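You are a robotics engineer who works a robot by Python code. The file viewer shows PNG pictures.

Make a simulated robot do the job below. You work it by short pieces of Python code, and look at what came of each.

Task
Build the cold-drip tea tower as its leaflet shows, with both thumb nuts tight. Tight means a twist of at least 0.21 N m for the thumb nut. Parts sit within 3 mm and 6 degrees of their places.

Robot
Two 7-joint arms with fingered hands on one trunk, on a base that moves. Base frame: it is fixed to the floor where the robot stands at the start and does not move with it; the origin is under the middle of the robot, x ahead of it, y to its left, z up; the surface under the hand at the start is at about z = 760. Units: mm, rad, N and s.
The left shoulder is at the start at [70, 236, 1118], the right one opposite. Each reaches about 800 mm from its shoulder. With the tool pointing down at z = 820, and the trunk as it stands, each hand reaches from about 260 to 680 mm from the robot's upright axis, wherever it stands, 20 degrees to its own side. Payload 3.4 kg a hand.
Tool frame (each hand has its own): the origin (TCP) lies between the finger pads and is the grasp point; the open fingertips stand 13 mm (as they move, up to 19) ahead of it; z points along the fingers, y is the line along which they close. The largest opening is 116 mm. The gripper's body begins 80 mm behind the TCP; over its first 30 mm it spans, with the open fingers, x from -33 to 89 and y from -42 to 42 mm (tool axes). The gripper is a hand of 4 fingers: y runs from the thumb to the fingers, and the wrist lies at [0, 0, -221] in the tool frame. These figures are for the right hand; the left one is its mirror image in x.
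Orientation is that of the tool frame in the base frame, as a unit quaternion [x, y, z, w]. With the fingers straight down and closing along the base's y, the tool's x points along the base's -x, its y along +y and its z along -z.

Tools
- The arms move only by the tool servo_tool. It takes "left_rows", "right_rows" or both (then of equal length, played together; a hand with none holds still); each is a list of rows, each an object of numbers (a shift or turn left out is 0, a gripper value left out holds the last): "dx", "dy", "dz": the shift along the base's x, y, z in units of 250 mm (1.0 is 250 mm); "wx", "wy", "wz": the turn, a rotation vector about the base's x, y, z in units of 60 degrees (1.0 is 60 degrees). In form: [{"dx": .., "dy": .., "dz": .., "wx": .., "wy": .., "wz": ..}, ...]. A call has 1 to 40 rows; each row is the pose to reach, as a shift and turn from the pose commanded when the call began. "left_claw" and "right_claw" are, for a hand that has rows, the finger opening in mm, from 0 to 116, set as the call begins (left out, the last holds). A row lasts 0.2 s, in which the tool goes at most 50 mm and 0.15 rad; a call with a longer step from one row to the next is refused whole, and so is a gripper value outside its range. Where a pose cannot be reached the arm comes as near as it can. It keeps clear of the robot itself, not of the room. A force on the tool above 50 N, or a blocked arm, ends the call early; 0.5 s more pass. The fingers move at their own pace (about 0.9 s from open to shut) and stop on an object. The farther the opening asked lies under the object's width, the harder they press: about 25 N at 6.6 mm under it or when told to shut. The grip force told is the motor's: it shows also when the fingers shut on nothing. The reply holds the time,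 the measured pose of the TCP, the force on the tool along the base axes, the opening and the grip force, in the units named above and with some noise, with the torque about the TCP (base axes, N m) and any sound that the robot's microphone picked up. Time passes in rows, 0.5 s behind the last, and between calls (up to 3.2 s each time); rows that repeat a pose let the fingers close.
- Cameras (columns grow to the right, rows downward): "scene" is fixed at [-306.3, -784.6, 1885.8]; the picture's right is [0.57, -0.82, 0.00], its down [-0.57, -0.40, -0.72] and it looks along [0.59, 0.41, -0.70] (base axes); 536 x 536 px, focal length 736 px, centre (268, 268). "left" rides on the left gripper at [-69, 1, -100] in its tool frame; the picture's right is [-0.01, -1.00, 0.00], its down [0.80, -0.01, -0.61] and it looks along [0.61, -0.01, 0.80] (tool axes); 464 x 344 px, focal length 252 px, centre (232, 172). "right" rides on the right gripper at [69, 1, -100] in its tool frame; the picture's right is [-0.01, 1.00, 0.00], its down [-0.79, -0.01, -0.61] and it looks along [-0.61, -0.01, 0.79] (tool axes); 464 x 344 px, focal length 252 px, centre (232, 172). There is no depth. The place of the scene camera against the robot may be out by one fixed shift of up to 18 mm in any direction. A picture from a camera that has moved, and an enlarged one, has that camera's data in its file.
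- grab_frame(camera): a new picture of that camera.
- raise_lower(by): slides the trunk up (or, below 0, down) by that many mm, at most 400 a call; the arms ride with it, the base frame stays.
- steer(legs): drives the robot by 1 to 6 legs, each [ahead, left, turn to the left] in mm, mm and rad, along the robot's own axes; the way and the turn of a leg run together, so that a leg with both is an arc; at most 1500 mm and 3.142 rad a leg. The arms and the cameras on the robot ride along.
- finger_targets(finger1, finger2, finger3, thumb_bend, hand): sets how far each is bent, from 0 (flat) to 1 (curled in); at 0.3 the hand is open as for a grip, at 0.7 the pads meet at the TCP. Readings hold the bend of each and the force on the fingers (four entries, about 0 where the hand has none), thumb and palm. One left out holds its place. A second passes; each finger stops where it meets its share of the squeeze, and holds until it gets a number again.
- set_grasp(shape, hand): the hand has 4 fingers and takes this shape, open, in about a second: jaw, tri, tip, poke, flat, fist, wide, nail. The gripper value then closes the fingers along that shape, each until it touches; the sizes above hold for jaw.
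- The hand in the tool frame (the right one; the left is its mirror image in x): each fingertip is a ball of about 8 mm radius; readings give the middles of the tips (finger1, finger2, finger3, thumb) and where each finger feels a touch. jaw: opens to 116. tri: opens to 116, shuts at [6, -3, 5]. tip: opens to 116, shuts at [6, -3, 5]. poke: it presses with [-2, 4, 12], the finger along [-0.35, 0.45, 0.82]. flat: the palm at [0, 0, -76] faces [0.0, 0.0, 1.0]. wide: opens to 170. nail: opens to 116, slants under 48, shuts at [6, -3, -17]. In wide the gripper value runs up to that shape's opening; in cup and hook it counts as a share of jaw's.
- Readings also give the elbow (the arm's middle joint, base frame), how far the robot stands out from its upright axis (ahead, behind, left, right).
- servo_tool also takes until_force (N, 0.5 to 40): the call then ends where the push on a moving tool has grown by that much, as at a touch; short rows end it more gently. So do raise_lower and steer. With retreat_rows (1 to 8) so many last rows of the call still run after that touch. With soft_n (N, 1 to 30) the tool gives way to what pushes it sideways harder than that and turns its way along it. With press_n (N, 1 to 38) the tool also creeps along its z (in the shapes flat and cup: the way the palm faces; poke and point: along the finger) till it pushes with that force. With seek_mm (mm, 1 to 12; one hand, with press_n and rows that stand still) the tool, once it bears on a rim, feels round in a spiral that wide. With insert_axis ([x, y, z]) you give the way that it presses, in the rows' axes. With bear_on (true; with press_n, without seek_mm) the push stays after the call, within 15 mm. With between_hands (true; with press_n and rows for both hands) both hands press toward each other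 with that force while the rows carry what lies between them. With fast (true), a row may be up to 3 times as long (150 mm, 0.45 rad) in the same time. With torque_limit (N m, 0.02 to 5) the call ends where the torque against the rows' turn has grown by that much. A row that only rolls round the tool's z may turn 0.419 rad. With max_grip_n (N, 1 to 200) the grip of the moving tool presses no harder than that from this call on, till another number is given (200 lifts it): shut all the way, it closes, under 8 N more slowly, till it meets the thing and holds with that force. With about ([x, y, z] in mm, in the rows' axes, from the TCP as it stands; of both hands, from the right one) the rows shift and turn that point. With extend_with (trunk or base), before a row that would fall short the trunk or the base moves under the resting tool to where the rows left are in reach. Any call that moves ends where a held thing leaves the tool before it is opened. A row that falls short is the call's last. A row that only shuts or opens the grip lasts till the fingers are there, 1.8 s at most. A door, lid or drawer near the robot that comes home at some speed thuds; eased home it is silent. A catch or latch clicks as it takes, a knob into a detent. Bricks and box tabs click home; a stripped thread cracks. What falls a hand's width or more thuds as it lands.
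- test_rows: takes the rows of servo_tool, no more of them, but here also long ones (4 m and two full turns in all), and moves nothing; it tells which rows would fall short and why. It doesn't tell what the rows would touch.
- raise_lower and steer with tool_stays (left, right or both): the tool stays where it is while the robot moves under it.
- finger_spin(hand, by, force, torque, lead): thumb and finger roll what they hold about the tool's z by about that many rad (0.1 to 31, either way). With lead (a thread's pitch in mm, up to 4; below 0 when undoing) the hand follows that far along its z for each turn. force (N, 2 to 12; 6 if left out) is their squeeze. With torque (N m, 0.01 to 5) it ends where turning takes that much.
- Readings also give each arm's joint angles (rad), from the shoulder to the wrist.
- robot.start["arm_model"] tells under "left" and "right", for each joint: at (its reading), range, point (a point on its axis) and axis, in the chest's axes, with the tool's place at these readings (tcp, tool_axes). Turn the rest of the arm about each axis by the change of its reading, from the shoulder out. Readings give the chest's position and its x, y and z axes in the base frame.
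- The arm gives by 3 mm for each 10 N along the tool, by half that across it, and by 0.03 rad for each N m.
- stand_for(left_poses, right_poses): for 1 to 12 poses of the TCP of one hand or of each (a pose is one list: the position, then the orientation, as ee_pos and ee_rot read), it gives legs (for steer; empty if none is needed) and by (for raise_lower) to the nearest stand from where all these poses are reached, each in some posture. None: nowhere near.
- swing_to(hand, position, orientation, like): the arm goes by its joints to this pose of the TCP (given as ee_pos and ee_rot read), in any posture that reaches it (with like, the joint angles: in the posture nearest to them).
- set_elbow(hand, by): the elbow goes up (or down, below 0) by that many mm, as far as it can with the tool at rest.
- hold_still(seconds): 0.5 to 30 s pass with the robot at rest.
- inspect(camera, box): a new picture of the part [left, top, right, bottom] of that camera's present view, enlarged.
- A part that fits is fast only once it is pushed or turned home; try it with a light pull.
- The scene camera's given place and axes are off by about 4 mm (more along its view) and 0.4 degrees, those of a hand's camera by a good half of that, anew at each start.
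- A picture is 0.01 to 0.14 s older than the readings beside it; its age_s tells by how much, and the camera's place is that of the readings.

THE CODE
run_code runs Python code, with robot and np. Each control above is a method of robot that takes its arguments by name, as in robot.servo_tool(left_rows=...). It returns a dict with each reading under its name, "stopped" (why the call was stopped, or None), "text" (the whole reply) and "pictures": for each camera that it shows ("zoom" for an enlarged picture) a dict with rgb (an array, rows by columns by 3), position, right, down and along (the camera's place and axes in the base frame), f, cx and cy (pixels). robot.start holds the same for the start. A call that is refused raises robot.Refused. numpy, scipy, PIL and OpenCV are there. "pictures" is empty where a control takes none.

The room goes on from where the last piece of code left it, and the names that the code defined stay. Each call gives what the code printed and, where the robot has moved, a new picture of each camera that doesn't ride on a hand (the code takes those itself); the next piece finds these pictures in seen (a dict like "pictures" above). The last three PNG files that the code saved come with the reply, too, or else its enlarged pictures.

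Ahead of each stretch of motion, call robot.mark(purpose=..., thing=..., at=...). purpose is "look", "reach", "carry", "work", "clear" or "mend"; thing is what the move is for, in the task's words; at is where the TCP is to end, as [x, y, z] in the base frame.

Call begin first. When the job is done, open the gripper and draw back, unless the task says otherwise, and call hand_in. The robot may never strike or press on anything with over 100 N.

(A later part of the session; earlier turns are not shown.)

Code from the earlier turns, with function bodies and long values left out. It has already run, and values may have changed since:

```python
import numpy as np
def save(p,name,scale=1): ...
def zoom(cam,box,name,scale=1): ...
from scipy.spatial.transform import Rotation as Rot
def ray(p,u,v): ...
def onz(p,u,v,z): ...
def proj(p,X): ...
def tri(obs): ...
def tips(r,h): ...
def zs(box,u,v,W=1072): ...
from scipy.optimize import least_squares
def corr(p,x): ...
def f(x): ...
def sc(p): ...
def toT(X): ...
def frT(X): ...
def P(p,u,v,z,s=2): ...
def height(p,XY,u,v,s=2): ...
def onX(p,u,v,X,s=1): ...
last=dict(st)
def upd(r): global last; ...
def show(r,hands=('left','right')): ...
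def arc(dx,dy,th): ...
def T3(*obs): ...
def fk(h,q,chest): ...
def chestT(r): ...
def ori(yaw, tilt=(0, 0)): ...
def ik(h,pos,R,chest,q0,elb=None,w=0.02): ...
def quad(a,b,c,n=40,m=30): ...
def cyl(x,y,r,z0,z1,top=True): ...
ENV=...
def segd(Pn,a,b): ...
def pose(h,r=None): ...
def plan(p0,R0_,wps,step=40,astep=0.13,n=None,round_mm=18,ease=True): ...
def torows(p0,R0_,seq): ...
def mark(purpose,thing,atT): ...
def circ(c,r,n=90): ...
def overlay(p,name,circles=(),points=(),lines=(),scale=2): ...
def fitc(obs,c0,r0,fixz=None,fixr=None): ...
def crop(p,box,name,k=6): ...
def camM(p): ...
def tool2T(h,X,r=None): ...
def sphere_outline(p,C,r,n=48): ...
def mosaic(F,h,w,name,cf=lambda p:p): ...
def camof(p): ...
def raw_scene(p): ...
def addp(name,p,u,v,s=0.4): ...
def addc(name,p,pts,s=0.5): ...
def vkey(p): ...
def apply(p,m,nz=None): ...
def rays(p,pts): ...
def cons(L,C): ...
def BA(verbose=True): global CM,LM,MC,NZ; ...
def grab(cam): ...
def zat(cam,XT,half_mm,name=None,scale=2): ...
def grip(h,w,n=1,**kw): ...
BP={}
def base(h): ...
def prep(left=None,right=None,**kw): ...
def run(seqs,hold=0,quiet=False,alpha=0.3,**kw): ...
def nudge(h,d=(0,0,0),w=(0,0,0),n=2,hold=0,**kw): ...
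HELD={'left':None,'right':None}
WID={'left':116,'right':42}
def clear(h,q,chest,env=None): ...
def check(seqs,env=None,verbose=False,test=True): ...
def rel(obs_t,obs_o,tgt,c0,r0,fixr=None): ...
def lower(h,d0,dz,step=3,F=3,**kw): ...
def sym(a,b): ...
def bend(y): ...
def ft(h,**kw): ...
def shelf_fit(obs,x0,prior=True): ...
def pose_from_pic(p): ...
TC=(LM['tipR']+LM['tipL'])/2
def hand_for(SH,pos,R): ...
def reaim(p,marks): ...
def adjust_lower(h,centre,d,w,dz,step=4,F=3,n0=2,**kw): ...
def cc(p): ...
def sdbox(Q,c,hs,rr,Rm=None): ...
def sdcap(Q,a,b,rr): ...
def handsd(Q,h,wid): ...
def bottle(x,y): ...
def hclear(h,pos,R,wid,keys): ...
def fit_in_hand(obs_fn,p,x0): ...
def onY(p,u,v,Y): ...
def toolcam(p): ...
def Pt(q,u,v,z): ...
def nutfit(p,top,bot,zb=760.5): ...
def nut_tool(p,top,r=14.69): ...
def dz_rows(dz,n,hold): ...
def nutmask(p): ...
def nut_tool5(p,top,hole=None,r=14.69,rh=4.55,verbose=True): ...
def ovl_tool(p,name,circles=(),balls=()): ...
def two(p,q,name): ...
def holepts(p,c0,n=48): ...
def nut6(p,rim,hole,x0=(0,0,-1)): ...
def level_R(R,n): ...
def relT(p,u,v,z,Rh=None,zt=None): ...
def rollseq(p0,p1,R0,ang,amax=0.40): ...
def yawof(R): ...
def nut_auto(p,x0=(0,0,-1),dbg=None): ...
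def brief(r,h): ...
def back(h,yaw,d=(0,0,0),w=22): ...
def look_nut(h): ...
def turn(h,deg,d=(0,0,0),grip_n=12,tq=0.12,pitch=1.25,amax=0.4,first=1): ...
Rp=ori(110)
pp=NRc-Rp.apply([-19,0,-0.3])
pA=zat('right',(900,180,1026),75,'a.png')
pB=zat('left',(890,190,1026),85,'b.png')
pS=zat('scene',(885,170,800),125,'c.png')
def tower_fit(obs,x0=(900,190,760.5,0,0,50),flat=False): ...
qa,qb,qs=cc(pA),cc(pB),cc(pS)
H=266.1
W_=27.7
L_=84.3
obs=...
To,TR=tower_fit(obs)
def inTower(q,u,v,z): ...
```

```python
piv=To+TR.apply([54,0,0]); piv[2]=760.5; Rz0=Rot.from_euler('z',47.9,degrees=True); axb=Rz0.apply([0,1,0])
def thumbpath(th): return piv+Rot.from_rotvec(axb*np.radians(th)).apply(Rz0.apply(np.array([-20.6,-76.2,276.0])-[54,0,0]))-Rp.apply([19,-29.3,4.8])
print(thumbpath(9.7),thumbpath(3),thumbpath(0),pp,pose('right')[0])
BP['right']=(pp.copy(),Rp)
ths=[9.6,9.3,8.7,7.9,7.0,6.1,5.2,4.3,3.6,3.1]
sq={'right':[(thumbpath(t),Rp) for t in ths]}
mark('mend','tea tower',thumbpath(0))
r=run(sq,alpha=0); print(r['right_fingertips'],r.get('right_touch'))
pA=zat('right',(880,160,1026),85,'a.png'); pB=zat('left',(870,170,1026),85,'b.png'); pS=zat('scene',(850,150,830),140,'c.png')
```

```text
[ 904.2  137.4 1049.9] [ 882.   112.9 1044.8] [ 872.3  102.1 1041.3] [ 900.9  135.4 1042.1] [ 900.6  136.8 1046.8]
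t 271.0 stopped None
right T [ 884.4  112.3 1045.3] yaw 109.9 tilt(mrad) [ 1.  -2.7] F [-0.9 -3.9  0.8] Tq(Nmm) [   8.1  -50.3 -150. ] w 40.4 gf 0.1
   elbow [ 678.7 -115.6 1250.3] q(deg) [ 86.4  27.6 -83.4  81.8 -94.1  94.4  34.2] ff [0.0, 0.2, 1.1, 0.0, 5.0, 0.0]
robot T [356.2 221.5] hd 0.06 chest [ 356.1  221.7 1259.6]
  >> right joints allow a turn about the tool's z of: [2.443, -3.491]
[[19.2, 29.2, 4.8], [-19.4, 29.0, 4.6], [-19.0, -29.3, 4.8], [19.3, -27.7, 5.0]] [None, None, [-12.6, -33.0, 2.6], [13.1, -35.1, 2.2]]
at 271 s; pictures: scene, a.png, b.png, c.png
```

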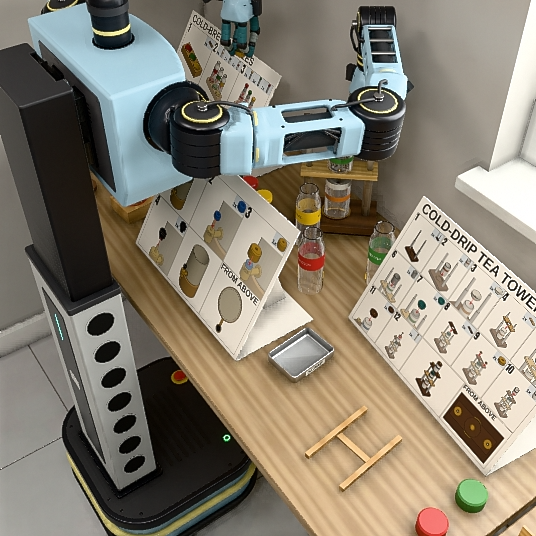

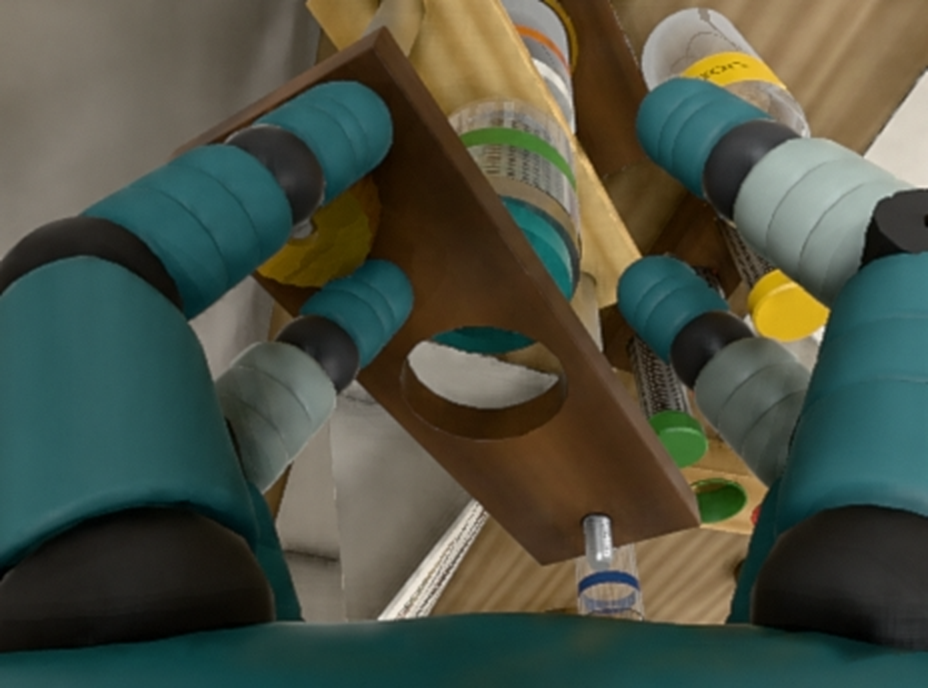

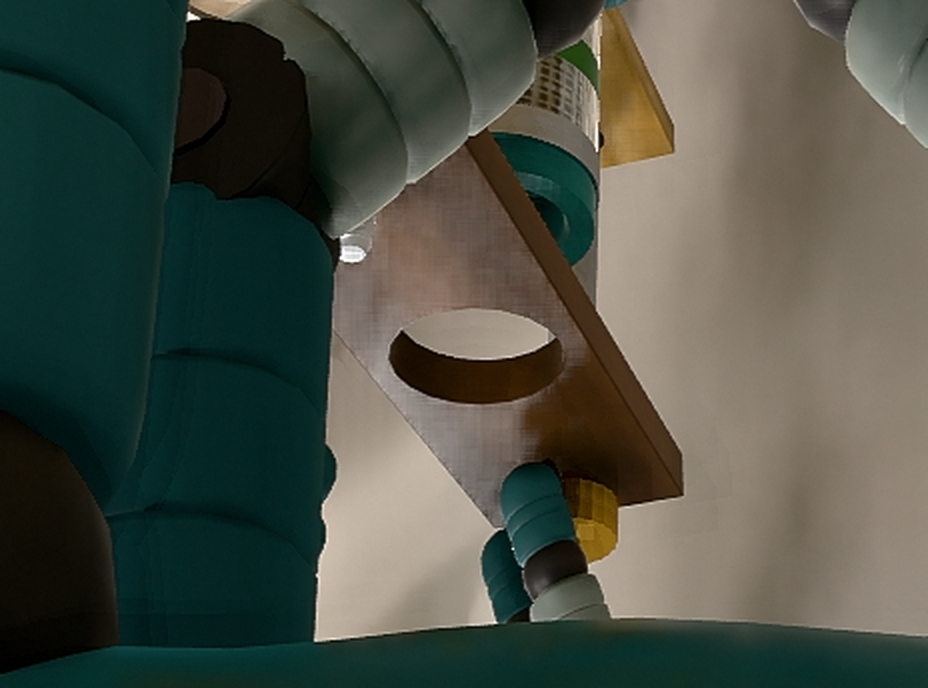

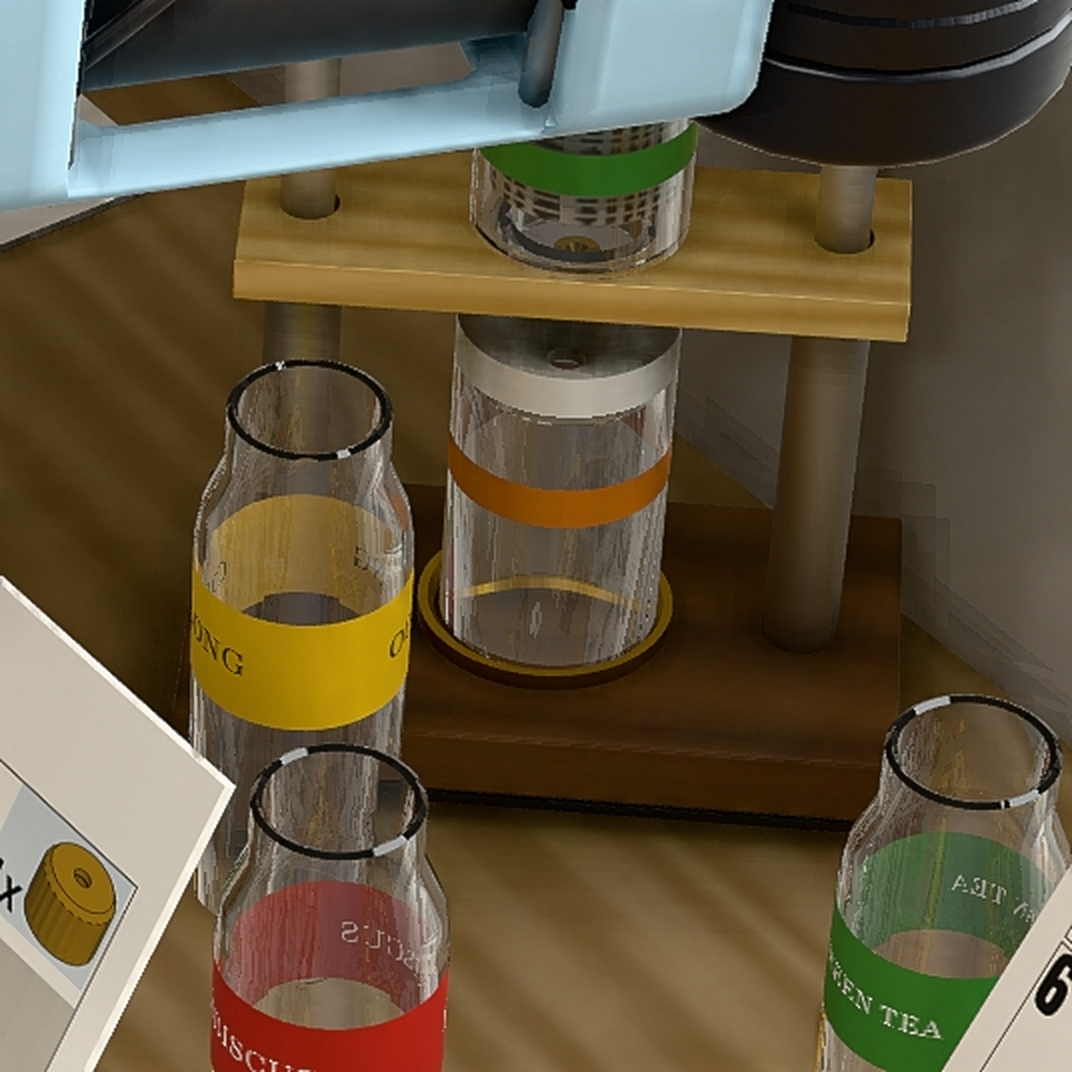

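```python
def tp(t):
    p=thumbpath(t); p[2]=max(p[2],1042.0); return p
ths=[2.7,2.2,1.7,1.2,0.8,0.4,0.0,-0.4,-0.8,-1.2]
sq={'right':[(tp(t),Rp) for t in ths]}
r=run(sq,alpha=0); print(r['right_fingertips'],r.get('right_touch'))
pA=zat('right',(870,150,1026),85,'a.png'); pB=zat('left',(870,170,1026),85,'b.png'); pS=zat('scene',(850,150,830),140,'c.png')
```

```text
t 273.6 stopped None
right T [ 870.1  100.  1041.9] yaw 110.2 tilt(mrad) [0. 0.] F [-0.3  1.3  1.4] Tq(Nmm) [ 43.1 -58.6 -40. ] w 41.2 gf 0.0
   elbow [ 669.3 -136.8 1245.5] q(deg) [ 85.6  32.  -83.3  87.8 -94.1  94.1  35.4] ff [0.0, 0.0, 1.6, 0.1, 0.0, 0.1]
robot T [356.2 221.5] hd 0.06 chest [ 356.4  223.2 1259.5]
  >> right joints allow a turn about the tool's z of: [2.443, -3.491]
[[19.2, 29.2, 4.8], [-19.4, 29.0, 4.6], [-19.0, -29.3, 4.8], [18.5, -28.6, 4.7]] [None, None, [-14.6, -32.3, 13.8], None]
at 274 s; pictures: scene, a.png, b.png, c.png
```

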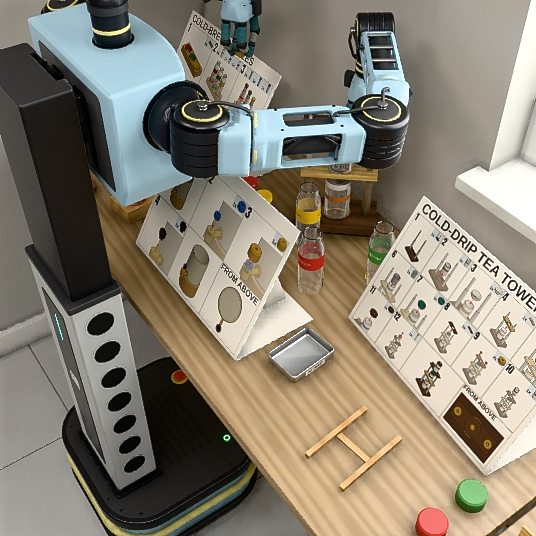

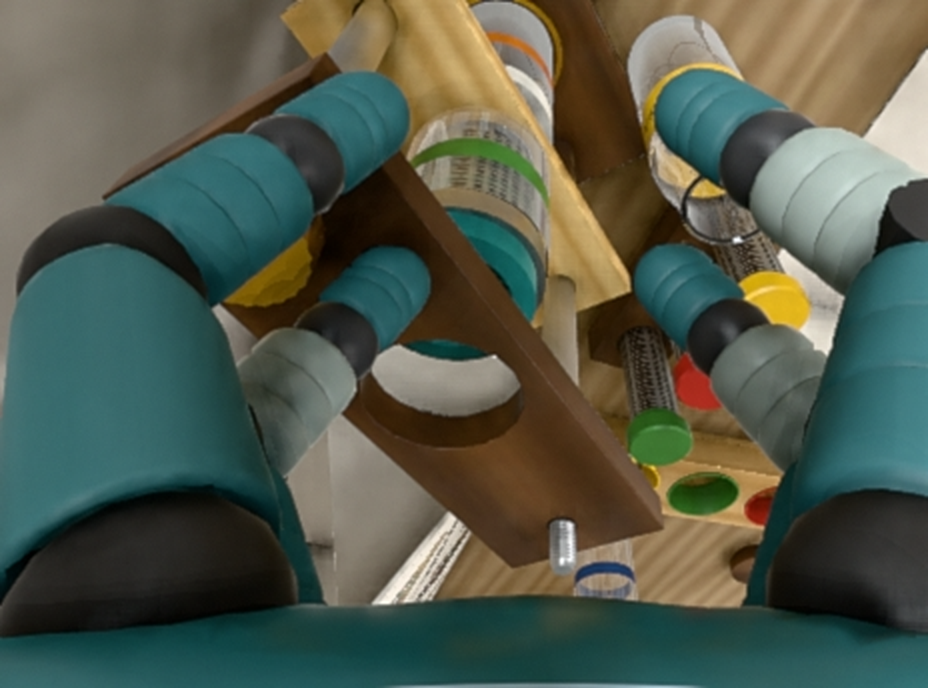

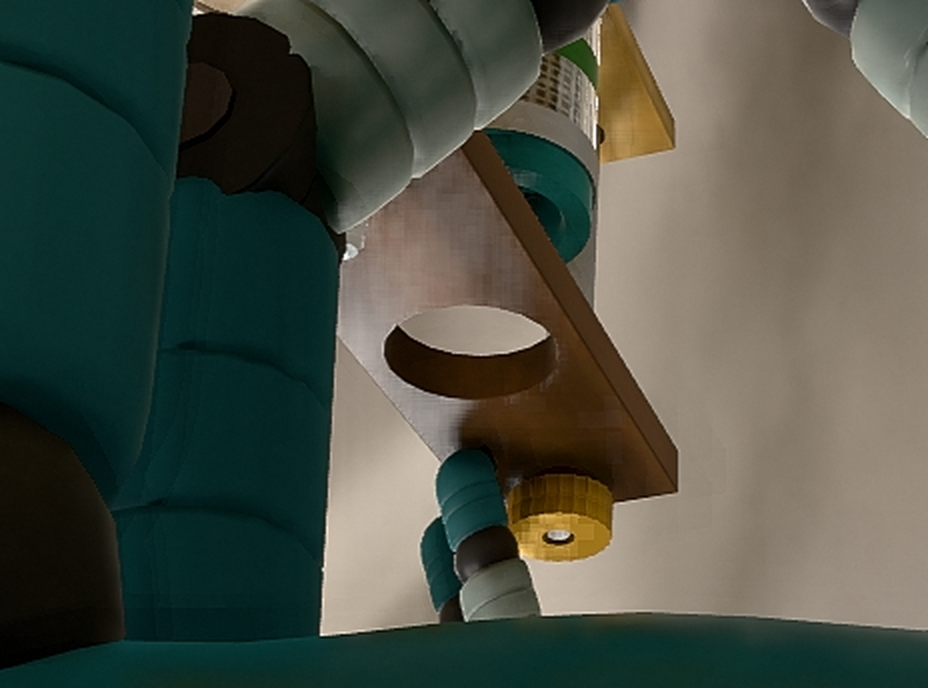

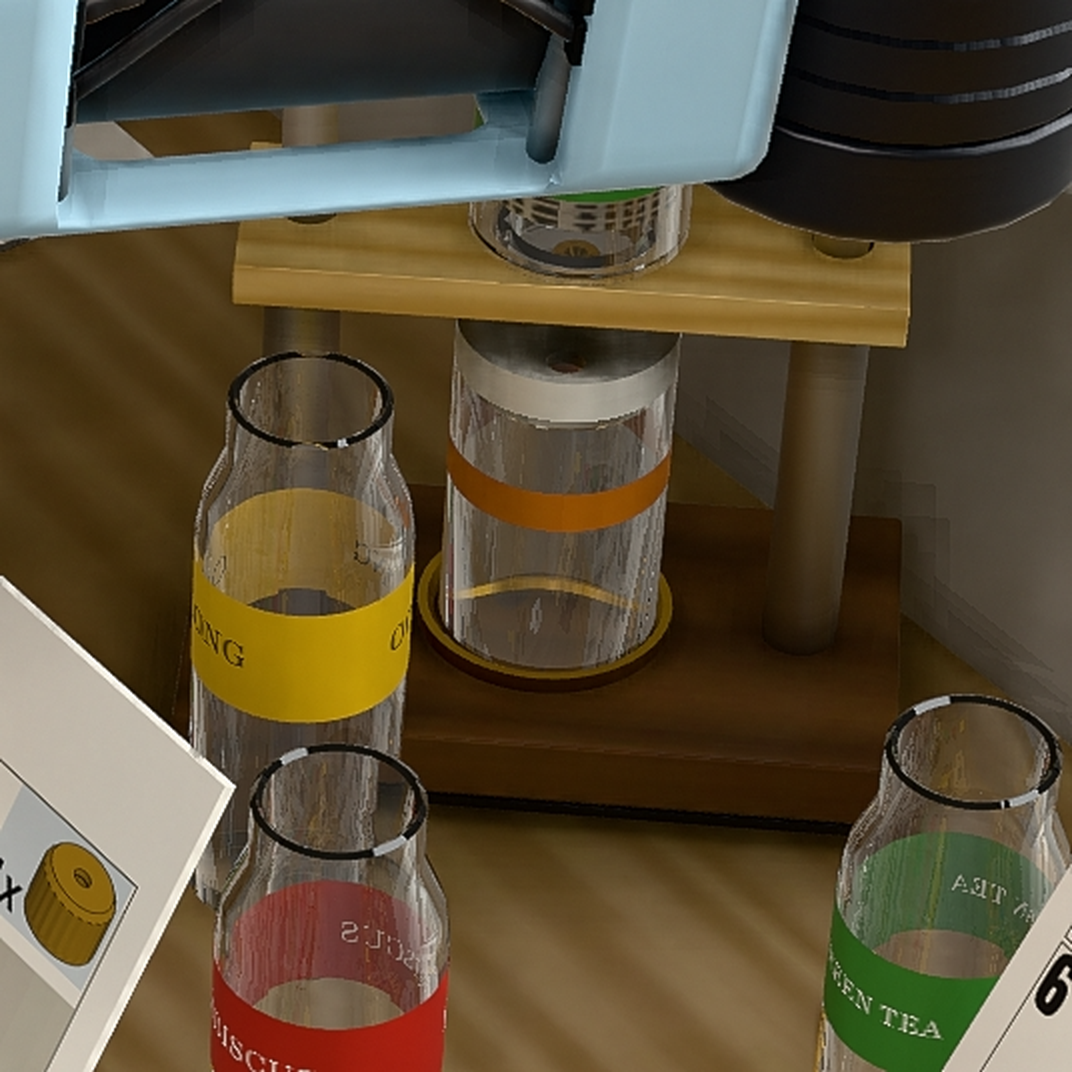

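```python
qa,qb,qs=cc(pA),cc(pB),cc(pS)
obs=[(qa,(W_,-L_,H),102,197),(qa,(-W_,L_,H),664,529),(qa,(W_,L_,H),513,568),(qa,(0,67.8,280.8),563,566),
     (qb,(W_,-L_,H),678,491),(qb,(0,-67.8,281.9),558,537),(qb,(0,67.8,280.8),346,252),
     (qs,(-W_,L_,151),233,263),(qs,(-W_,-L_,151),909,303),(qs,(-W_,L_,139),234,303),(qs,(-W_,-L_,139),907,347),(qs,(55,-94,24),901,521)]
To,TR=tower_fit(obs)
print('yellow rim',P(qs,310,399,916))
pY=zat('right',(790,150,790),60,'a.png'); pS2=zat('scene',(790,140,780),70,'b.png'); pS3=zat('scene',(880,90,770),70,'c.png')
```

```text
tower origin [865.5 163.7 761.6] yaw 48.6 tilt 1.69 deg toward az 48 res [1.1 0.3 0.6 1.4 0.5 0.7 0.7 1.3 1.6 0.7 0.8 0.7]
yellow rim [766.9 145.2 916. ]
at 274 s; pictures: a.png, b.png, c.png
```

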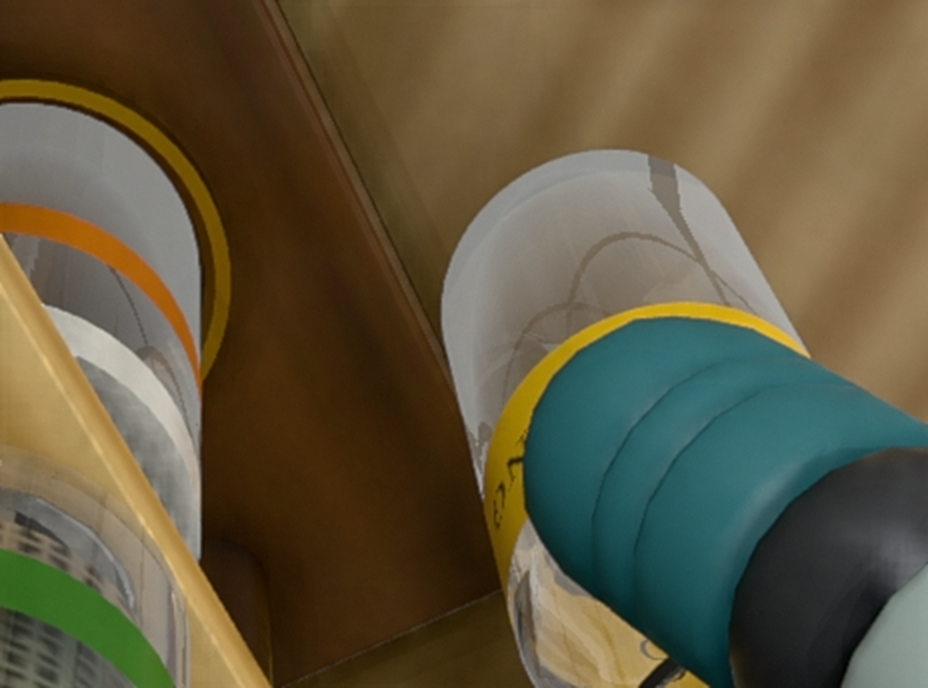

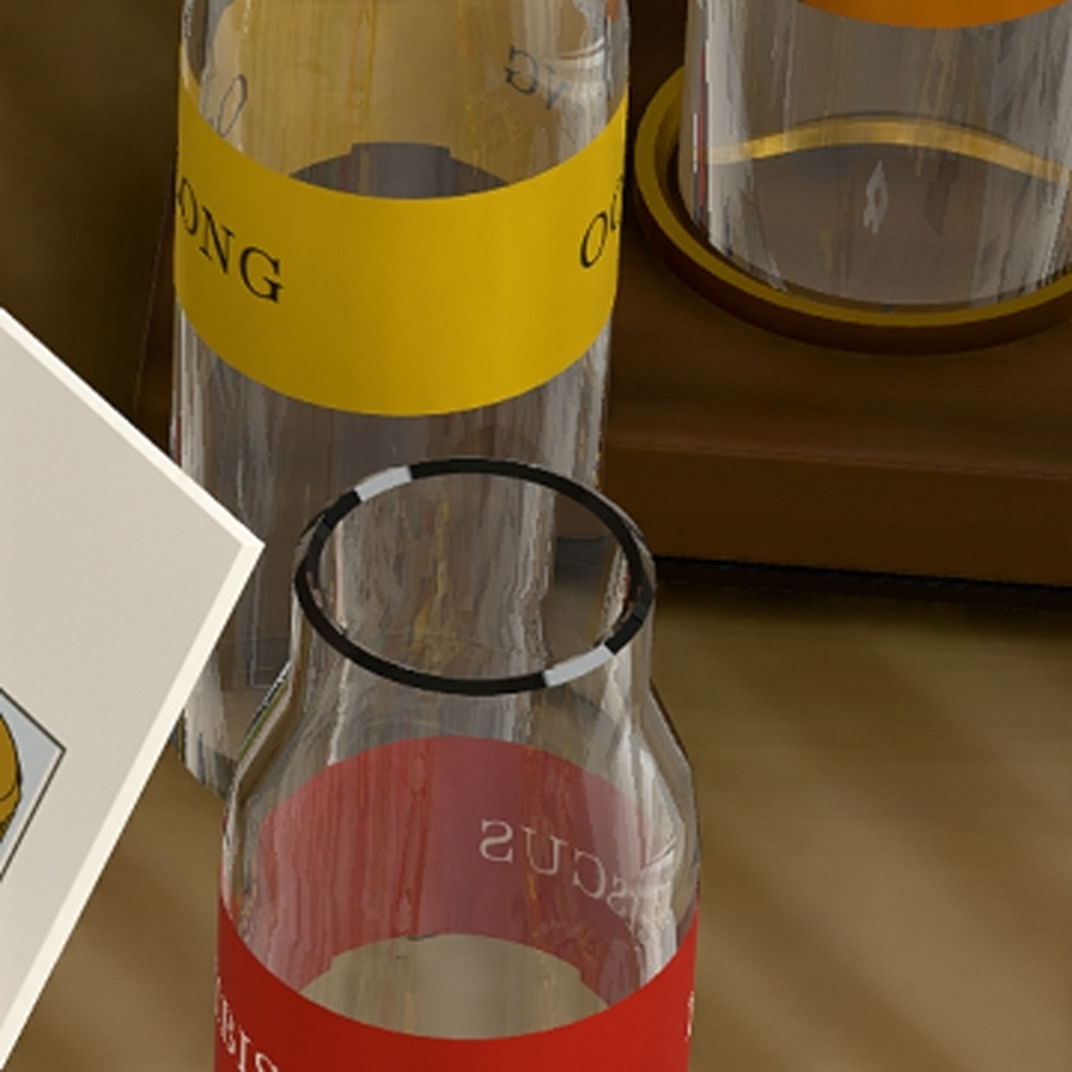

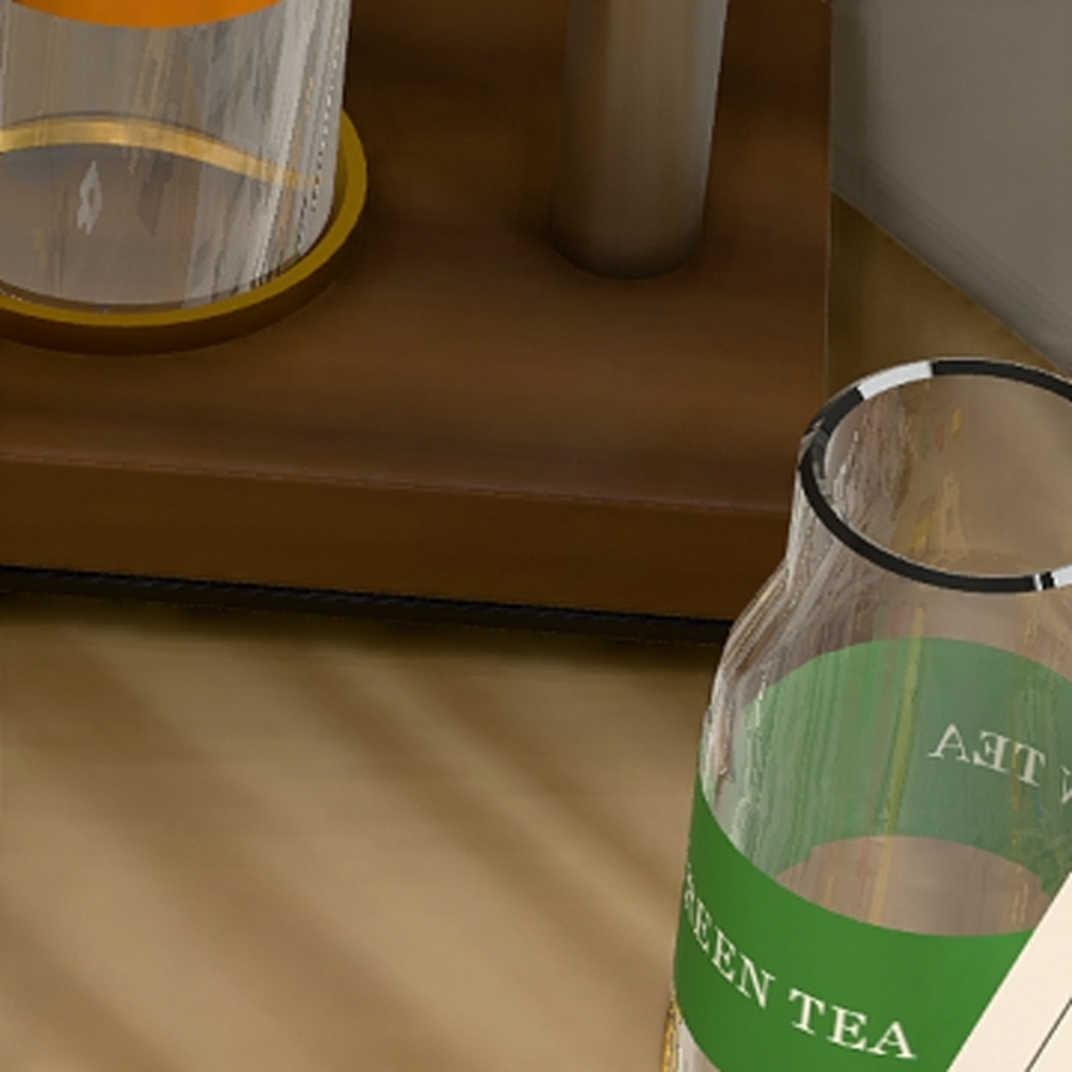

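```python
def tower_env(To,TR):
    pts=[]
    for b in (-67.8,67.8):
        pts+=[(0,b,z) for z in np.arange(24,282,6)]
    for z in (266,151):
        pts+=[(a,b,z) for a in (-27.7,-14,0,14,27.7) for b in np.linspace(-84,84,22)]
    return To+TR.apply(np.array(pts,float))
ENV0={k:ENV[k].copy() for k in ('posts','lshelf','yellow')}
ENV['posts']=tower_env(To,TR); ENV.pop('lshelf'); ENV['yellow']=ENV0['yellow']+[-25,-29,0]
SL=To+TR.apply([0,67.8,280.8]); print(SL,To+TR.apply([0,-67.8,281.9]))
tilt=(TR*Rot.from_euler('z',48.6,degrees=True).inv()); RLs=tilt*ori(180)
pr0,_=base('right'); BP.pop('left',None); WID['right']=42; WID['left']=4
sq=prep(right=[(pr0+[0,0,25],Rp),(pr0+[-20,-25,65],ori(100)),((760,-20,1115),ori(72))],
        left=[((790,380,1120),ori(135)),(SL+TR.apply([0,0,85]),RLs)],step=35,round_mm=10)
check(sq)
mark('carry','left thumb nut',SL+[0,0,5])
r=run(sq); print(r['left_fingertips'])
pa=zat('left',SL+[0,0,-8],50,'a.png'); pl=zat('left',tool2T('left',(0,-1.5,-1)),14,'b.png'); pc=zat('right',SL+[20,-20,-10],70,'c.png')
```

```text
[ 820.2  214.7 1042.4] [ 921.9  125.  1043.4]
left 10 rows; min clear [((75, 'held0', 'posts'), 8, np.float64(0.0)), ((75, 'held0', 'posts'), 9, np.float64(0.0)), ((77, 'f191', 'posts'), 7, np.float64(0.0))] max err 0.0 end q [104.  13. -91.  82. -75.  93. 159.] elbow [ 692.  494. 1323.]
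right 10 rows; min clear [((13, 'f-19-1', 'posts'), 0, np.float64(0.0)), ((34, 'f-19-1', 'posts'), 1, np.float64(0.0)), ((55, 'f-19-1', 'posts'), 2, np.float64(0.0))] max err 0.0 end q [ 91.  65. -76. 119. -83. 102.  74.] elbow [ 570. -248. 1268.]
test: ['every row is in reach']
t 276.9 stopped None
left T [ 820.4  216.8 1126.1] yaw 179.5 tilt(mrad) [-26.1 -24.9] F [ 0.1 -0.6  0.1] Tq(Nmm) [-3.5  9.4 10. ] w 0.0 gf 14.1
   elbow [ 689.5  495.  1321.9] q(deg) [102.7  13.4 -90.2  82.3 -76.4  93.4 159. ] ff [0.0, 0.0, 0.1, 0.1, 0.1, 0.1]
right T [ 760.4  -19.9 1116.3] yaw 72.2 tilt(mrad) [1.4 1.4] F [ 0.2 -0.  -0.3] Tq(Nmm) [ 5.9 12.9 40. ] w 40.9 gf 0.1
   elbow [ 566.3 -249.6 1265.5] q(deg) [ 89.5  64.2 -74.7 119.4 -83.  102.9  74. ] ff [0.0, 0.0, 0.0, 0.0, 0.0, 0.0]
robot T [356.2 221.5] hd 0.06 chest [ 357.1  220.9 1259.4]
  >> left joints allow a turn about the tool's z of: [5.76, -0.175]
  >> right joints allow a turn about the tool's z of: [1.745, -4.189]
[[-18.6, 4.9, 2.8], [19.3, 1.9, 0.4], [19.1, -6.4, 4.2], [-19.1, -2.2, 2.6]]
at 277 s; pictures: scene, a.png, b.png, c.png
```

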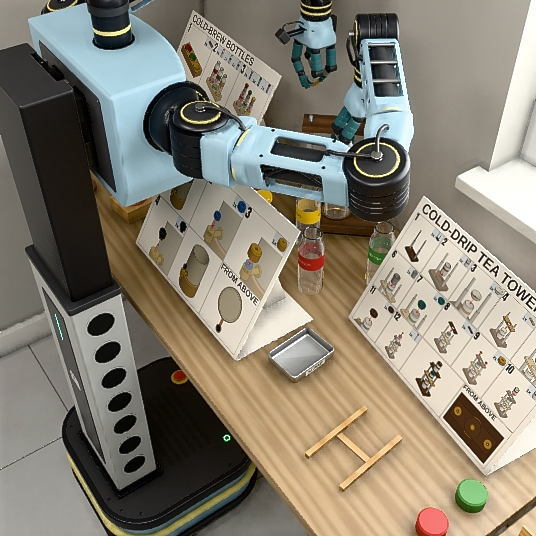

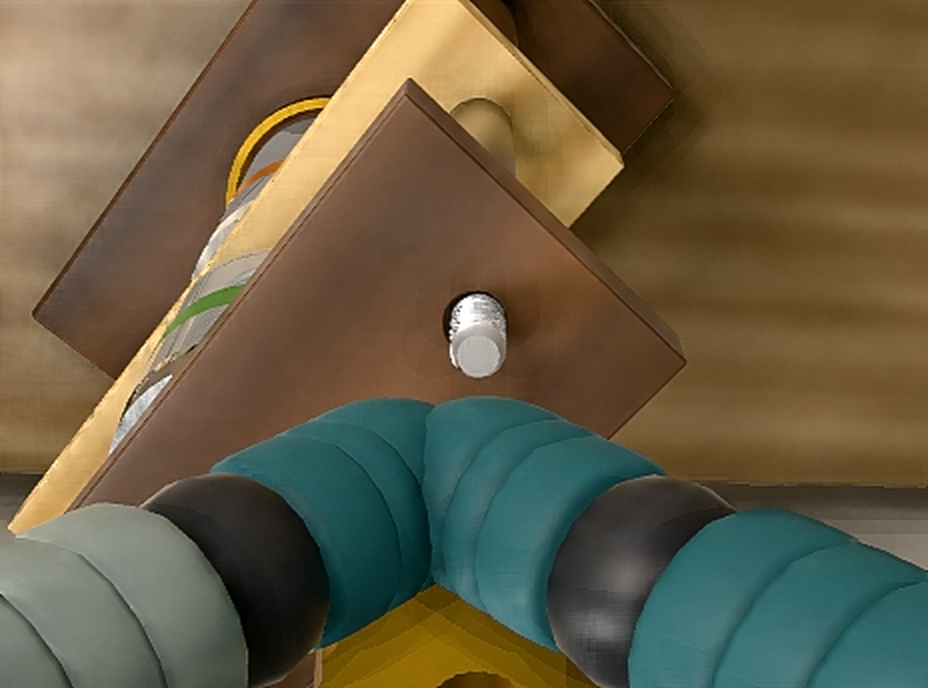

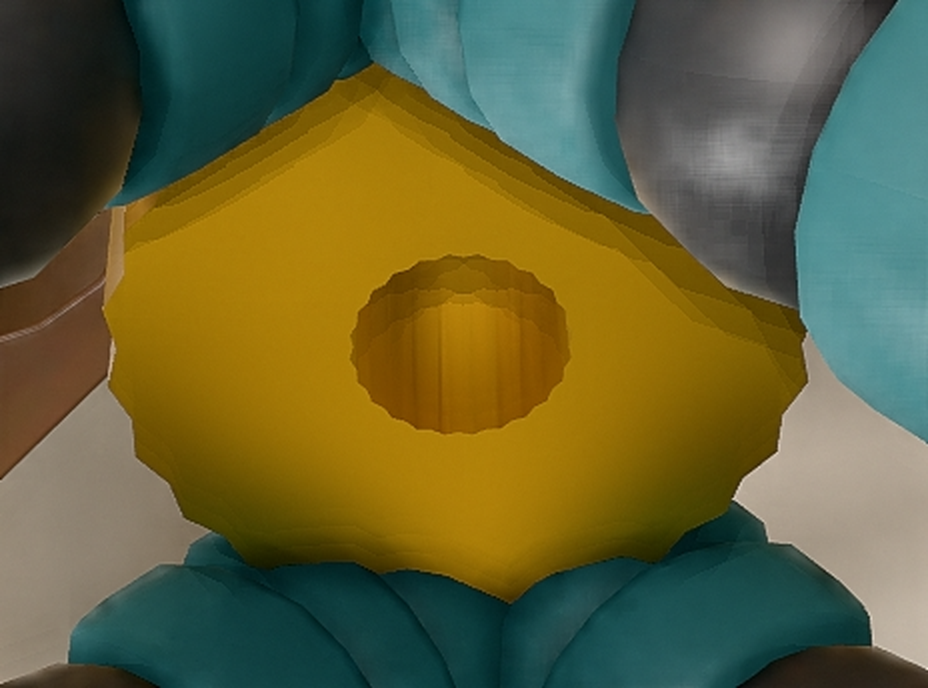

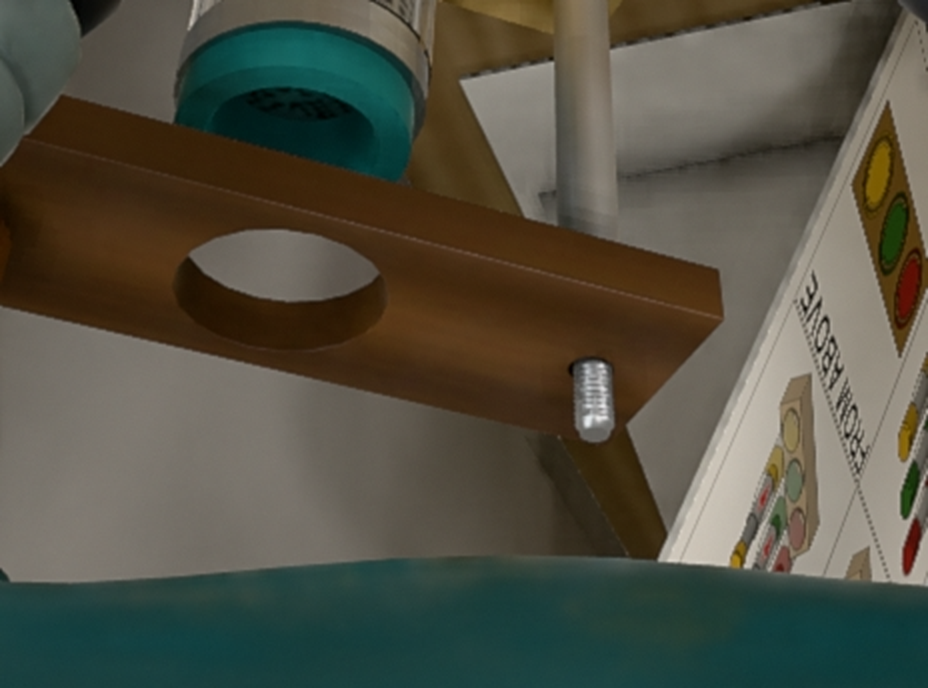

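```python
cl,nl=nut6(pl,[(124,232),(104,309),(107,385),(136,457),(185,517),(807,381),(778,452)],[(350,358),(350,333),(358,310),(372,290),(394,272),(420,260),(449,254),(478,254),(507,260),(533,272),(554,289),(567,310),(572,333),(570,357),(560,381),(543,402),(521,418),(497,429),(470,435),(442,434),(416,429),(392,418),(371,401),(356,381)],(-0.1,-1.7,-1.7))
q=cc(pa); q2=cc(pc)
tip,e=T3((q,479,356),(q2,596,434)); c1,e1=T3((q,408,93),(q2,723,320)); print(tip,e,c1,e1,'model',To+TR.apply([-W_,L_,H]))
print(P(q,479,356,1042.4),P(q,408,93,1028.4),P(q,687,362,1026.8), To+TR.apply([W_,L_,H]))
stL=relT(pa,479,356,1042.4); c1L=relT(pa,408,93,1028.4); print('stud rel',stL,'corner->stud',stL-c1L, 'nut bottom rel',pose('left')[1].apply(cl+nl*15.2))
```

```text
left top [-0.2, -1.76, -1.82] axis deg [0.8, 2.7] phase 8.6 rh 4.47 rms 1.1 px
[ 818.8  216.2 1042.5] [0.4 0.4] [ 788.1  206.2 1028.8] [0.7 0.7] model [ 789.2  204.5 1028.5]
[ 818.4  216.2 1042.4] [ 787.5  206.2 1028.4] [ 824.5  247.3 1026.8] [ 825.9  246.1 1026.8]
stud rel [ -1.5   0.1 -83.7] corner->stud [30.9 10.  14. ] nut bottom rel [ -0.3   0.7 -13.4]
at 277 s; pictures: none, as the robot has not moved
```

```python
pm=pose('left')[0]; tgt=np.array([818.8,216.1,1042.4])+[0.1,0.1,6]-RLs.apply(cl+nl*15.2); print(tgt,pm+[-1.1,-0.5,-64])
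tgt=0.5*(tgt+pm+[-1.1,-0.5,-64])
sq=prep(left=[(tgt,RLs)],step=18); r=run(sq)
pa=zat('left',c1+[3,0,0],18,'a.png'); pc=zat('right',tip+[0,0,6],26,'c.png')
```

```text
[ 819.2  215.4 1061.8] [ 819.3  216.3 1062.1]
t 278.6 stopped None
left T [ 818.3  212.8 1060.8] yaw 179.7 tilt(mrad) [-24.1 -24.6] F [ 0.8  0.7 -0.2] Tq(Nmm) [ -3.5   9.4 -20. ] w 0.0 gf 13.7
   elbow [ 693.4  498.6 1291.4] q(deg) [ 97.1  14.  -94.5  85.2 -81.3  86.9 160.2] ff [0.0, 0.1, 0.1, 0.1, 0.1, 0.0]
robot T [356.2 221.5] hd 0.06 chest [ 357.   220.8 1259.4]
  >> left joints allow a turn about the tool's z of: [5.76, -0.175]
at 279 s; pictures: scene, a.png, c.png
```

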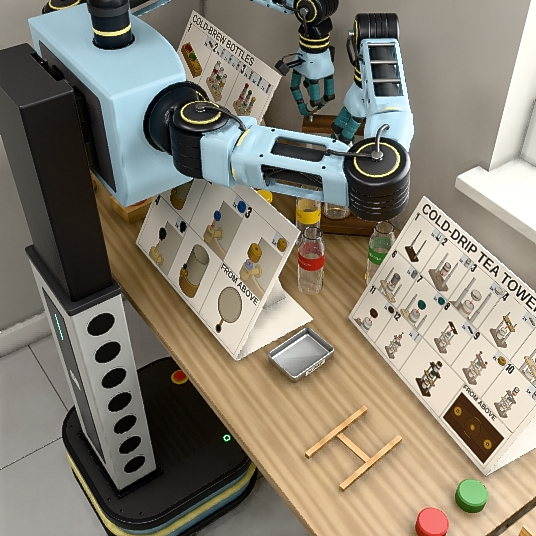

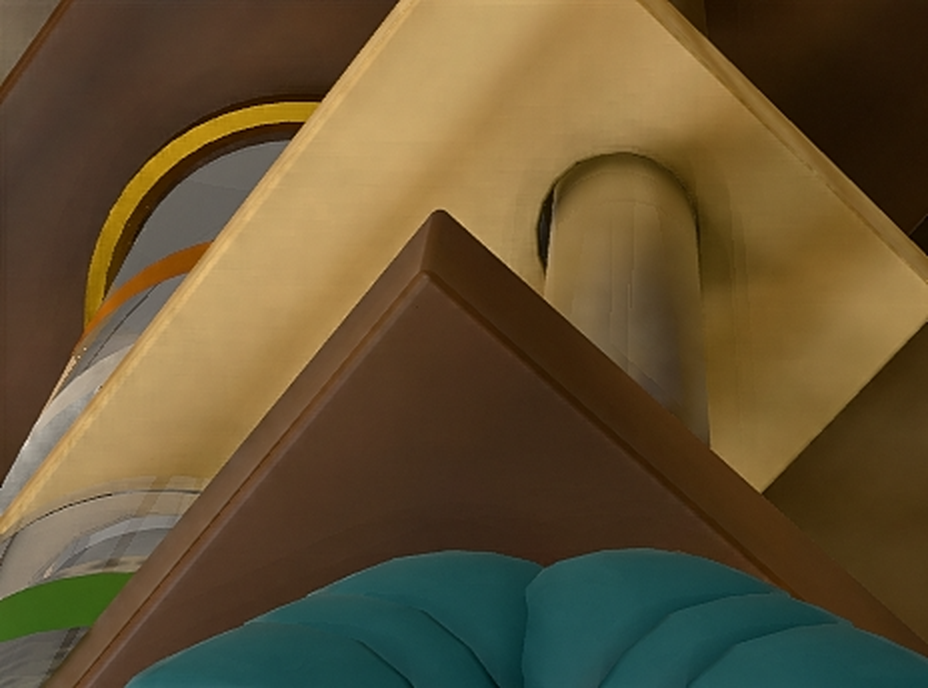

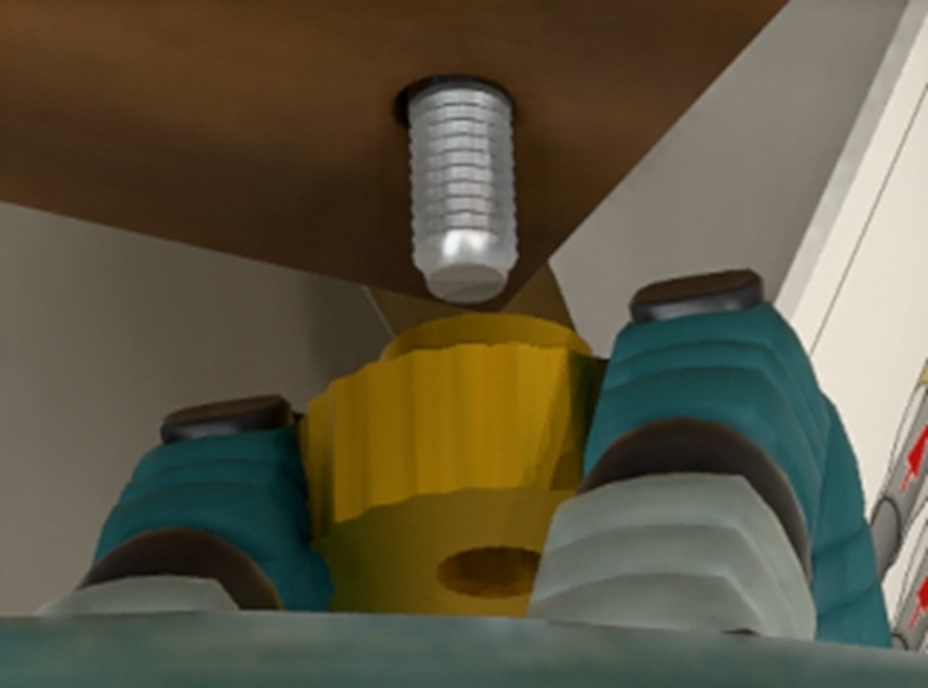

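```python
c=relT(pa,429,275,1028.5); st=c+[30.9,10.0,14.0]; nb=pose('left')[1].apply(cl+nl*15.2); mv=st-nb
print('move',mv,'along az-18:',mv[:2]@[np.cos(np.radians(-18)),np.sin(np.radians(-18))])
```

```text
move [ 1.1  0.4 -4.9] along az-18: 0.889574507201129
at 279 s; pictures: none, as the robot has not moved
```

```python
r=lower('left',(1.3,0.2),15.5,step=2,F=2.5); print(r['left_fingertips'])
pl=zat('left',tool2T('left',(0,-1,-1)),14,'b.png'); pc=zat('right',tip+[0,0,0],26,'c.png')
```

```text
t 281.0 stopped stopped in row 8 (left hand): the force on the tool changed by as much as was asked; the commanded pose now lies on the row's line, as far along as the tool got
left T [ 819.3  215.8 1048.7] yaw -179.8 tilt(mrad) [-21.1 -18.1] F [-0.4 -2.6  0.8] Tq(Nmm) [-10.5  28.1 -40. ] w 0.0 gf 14.1
   elbow [ 693.2  501.9 1283. ] q(deg) [ 96.1  14.  -95.5  85.3 -82.4  85.8 160.7] ff [0.0, 0.0, 0.0, 0.1, 0.0, 0.0]
robot T [356.3 221.4] hd 0.06 chest [ 356.   220.4 1261.6]
  >> left joints allow a turn about the tool's z of: [5.76, -0.175]
  >> stopped in row 8 (left hand): the force on the tool changed by as much as was asked; the commanded pose now lies on the row's line, as far along as the tool got
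[[-18.6, 4.9, 2.8], [19.3, 1.9, 0.4], [19.1, -6.4, 4.2], [-19.1, -2.2, 2.6]]
at 281 s; pictures: scene, b.png, c.png
```

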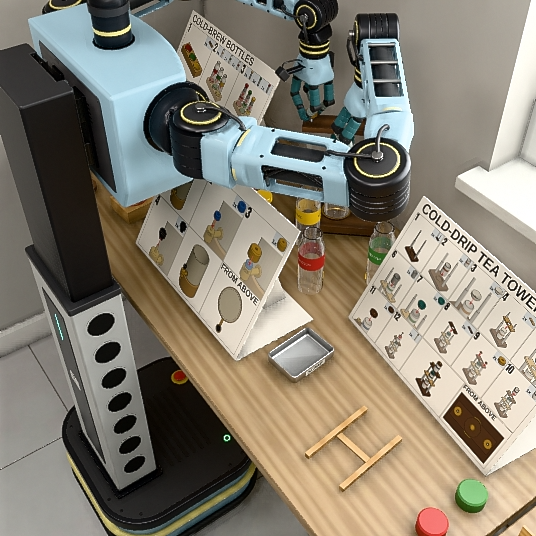

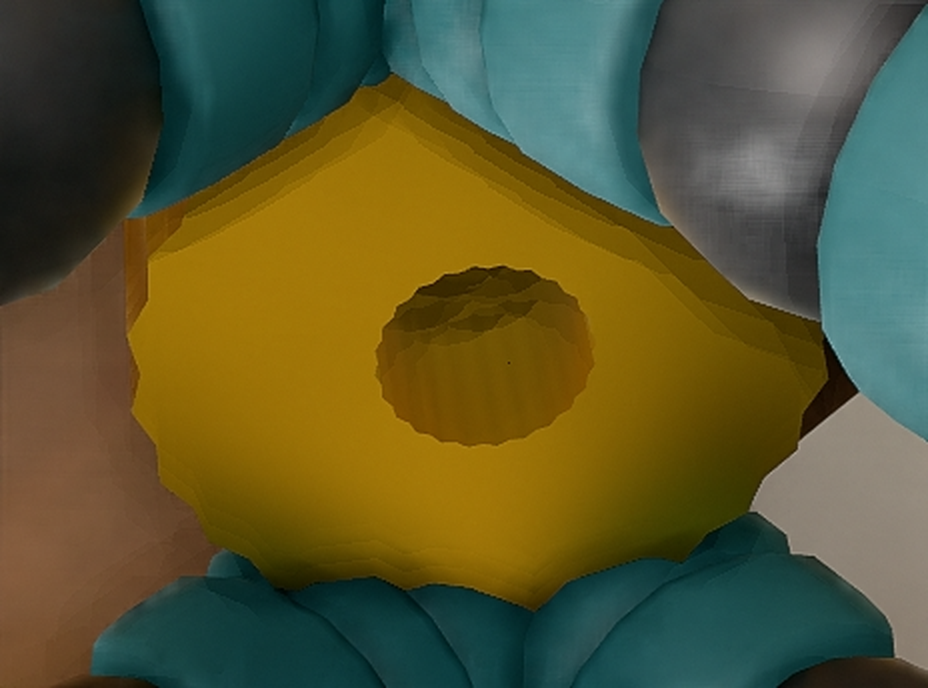

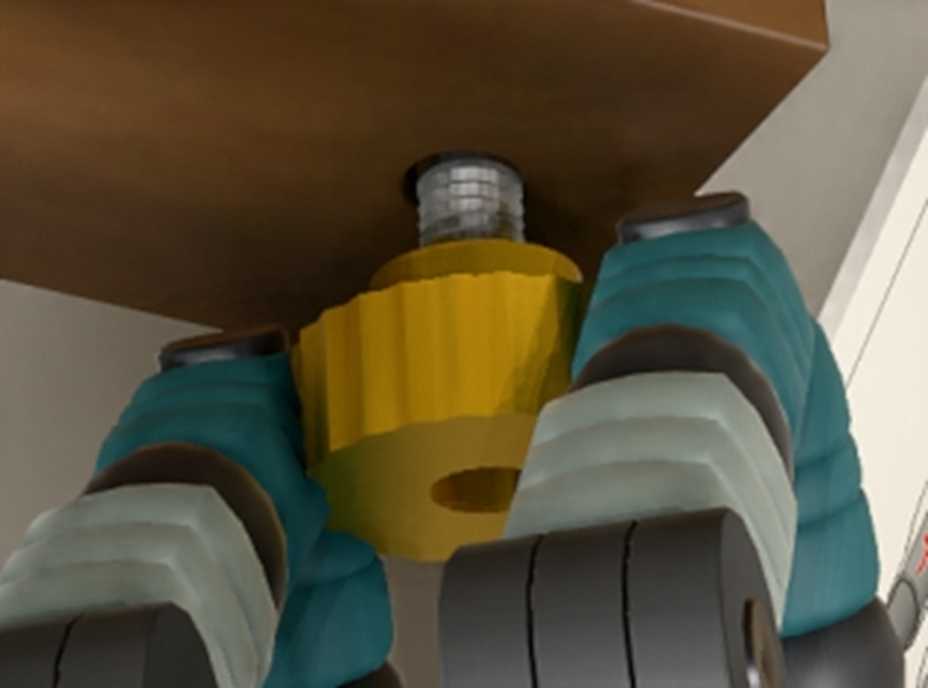

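```python
def roll(p0,R0,deg,c=(0,0,0),d=(0,0,0),amax=0.40):
    """clockwise from above for deg>0, about the tool-z line through tool point c; d is a shift spread over the roll"""
    ang=np.radians(deg); n=int(np.ceil(abs(ang)/amax+0.8)); v=np.array([0.6]+[1]*(n-2)+[0.6]); s=np.cumsum(v)/v.sum(); c=np.array(c,float); cw=p0+R0.apply(c); out=[]
    for t in s: R=R0*Rot.from_euler('z',ang*t); out.append((cw-R.apply(c)+np.array(d,float)*t,R))
    return out
mark('work','left thumb nut',(819,216,1043))
BP.clear(); p0,R0=pose('left'); p0=p0+0.0
sq={'left':[(p0+[0,-0.3,-0.8],R0)]+roll(p0+[0,-0.3,-0.8],R0,305,c=(-0.2,-1.5,0),amax=0.3)}
HELD['left']=[]; check(sq)
r=run(sq,press_n=2,torque_limit=0.12); print(r['left_fingertips'])
pl=zat('left',tool2T('left',(0,0,-1)),16,'b.png'); pc=zat('right',tip+[0,0,0],26,'c.png')
```

```text
left 20 rows; min clear [((6, 'f-19-1', 'posts'), 10, np.float64(0.0)), ((6, 'f-191', 'posts'), 2, np.float64(0.0)), ((6, 'f-191', 'posts'), 18, np.float64(0.0))] max err 0.0 end q [  91.   14.  -90.   85.  -87.   90. -144.] elbow [ 698.  497. 1265.]
test: ['left hand would fall short: row 13, 14, 15, 16, 17, 18, 19, 20 (row 13: joint 3, 7 at its end (1 is at the shoulder); short by 1.0 mm and 2.182 rad; another posture of the arm reaches the last pose; with extend_with the robot looks for a place from which the rows are in reach)']
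t 285.8 stopped None
left T [ 820.4  215.6 1043.6] yaw -125.3 tilt(mrad) [-16.6 -17.8] F [ 0.5 -3.   1.3] Tq(Nmm) [ 2.4 22.2 40. ] w 0.0 gf 13.4
   elbow [ 694.1  500.7 1261. ] q(deg) [  90.3   14.3  -89.2   85.4  -88.7   90.  -144.4] ff [0.2, 0.1, 0.1, 0.1, 0.1, 0.0]
robot T [356.2 221.5] hd 0.06 chest [ 355.8  220.1 1261.7]
  >> left joints allow a turn about the tool's z of: [0.349, -5.585]
[[-18.2, 6.8, 2.9], [19.6, 0.5, 0.8], [19.1, -6.4, 4.2], [-19.6, -1.1, 0.8]]
at 286 s; pictures: scene, b.png, c.png
```

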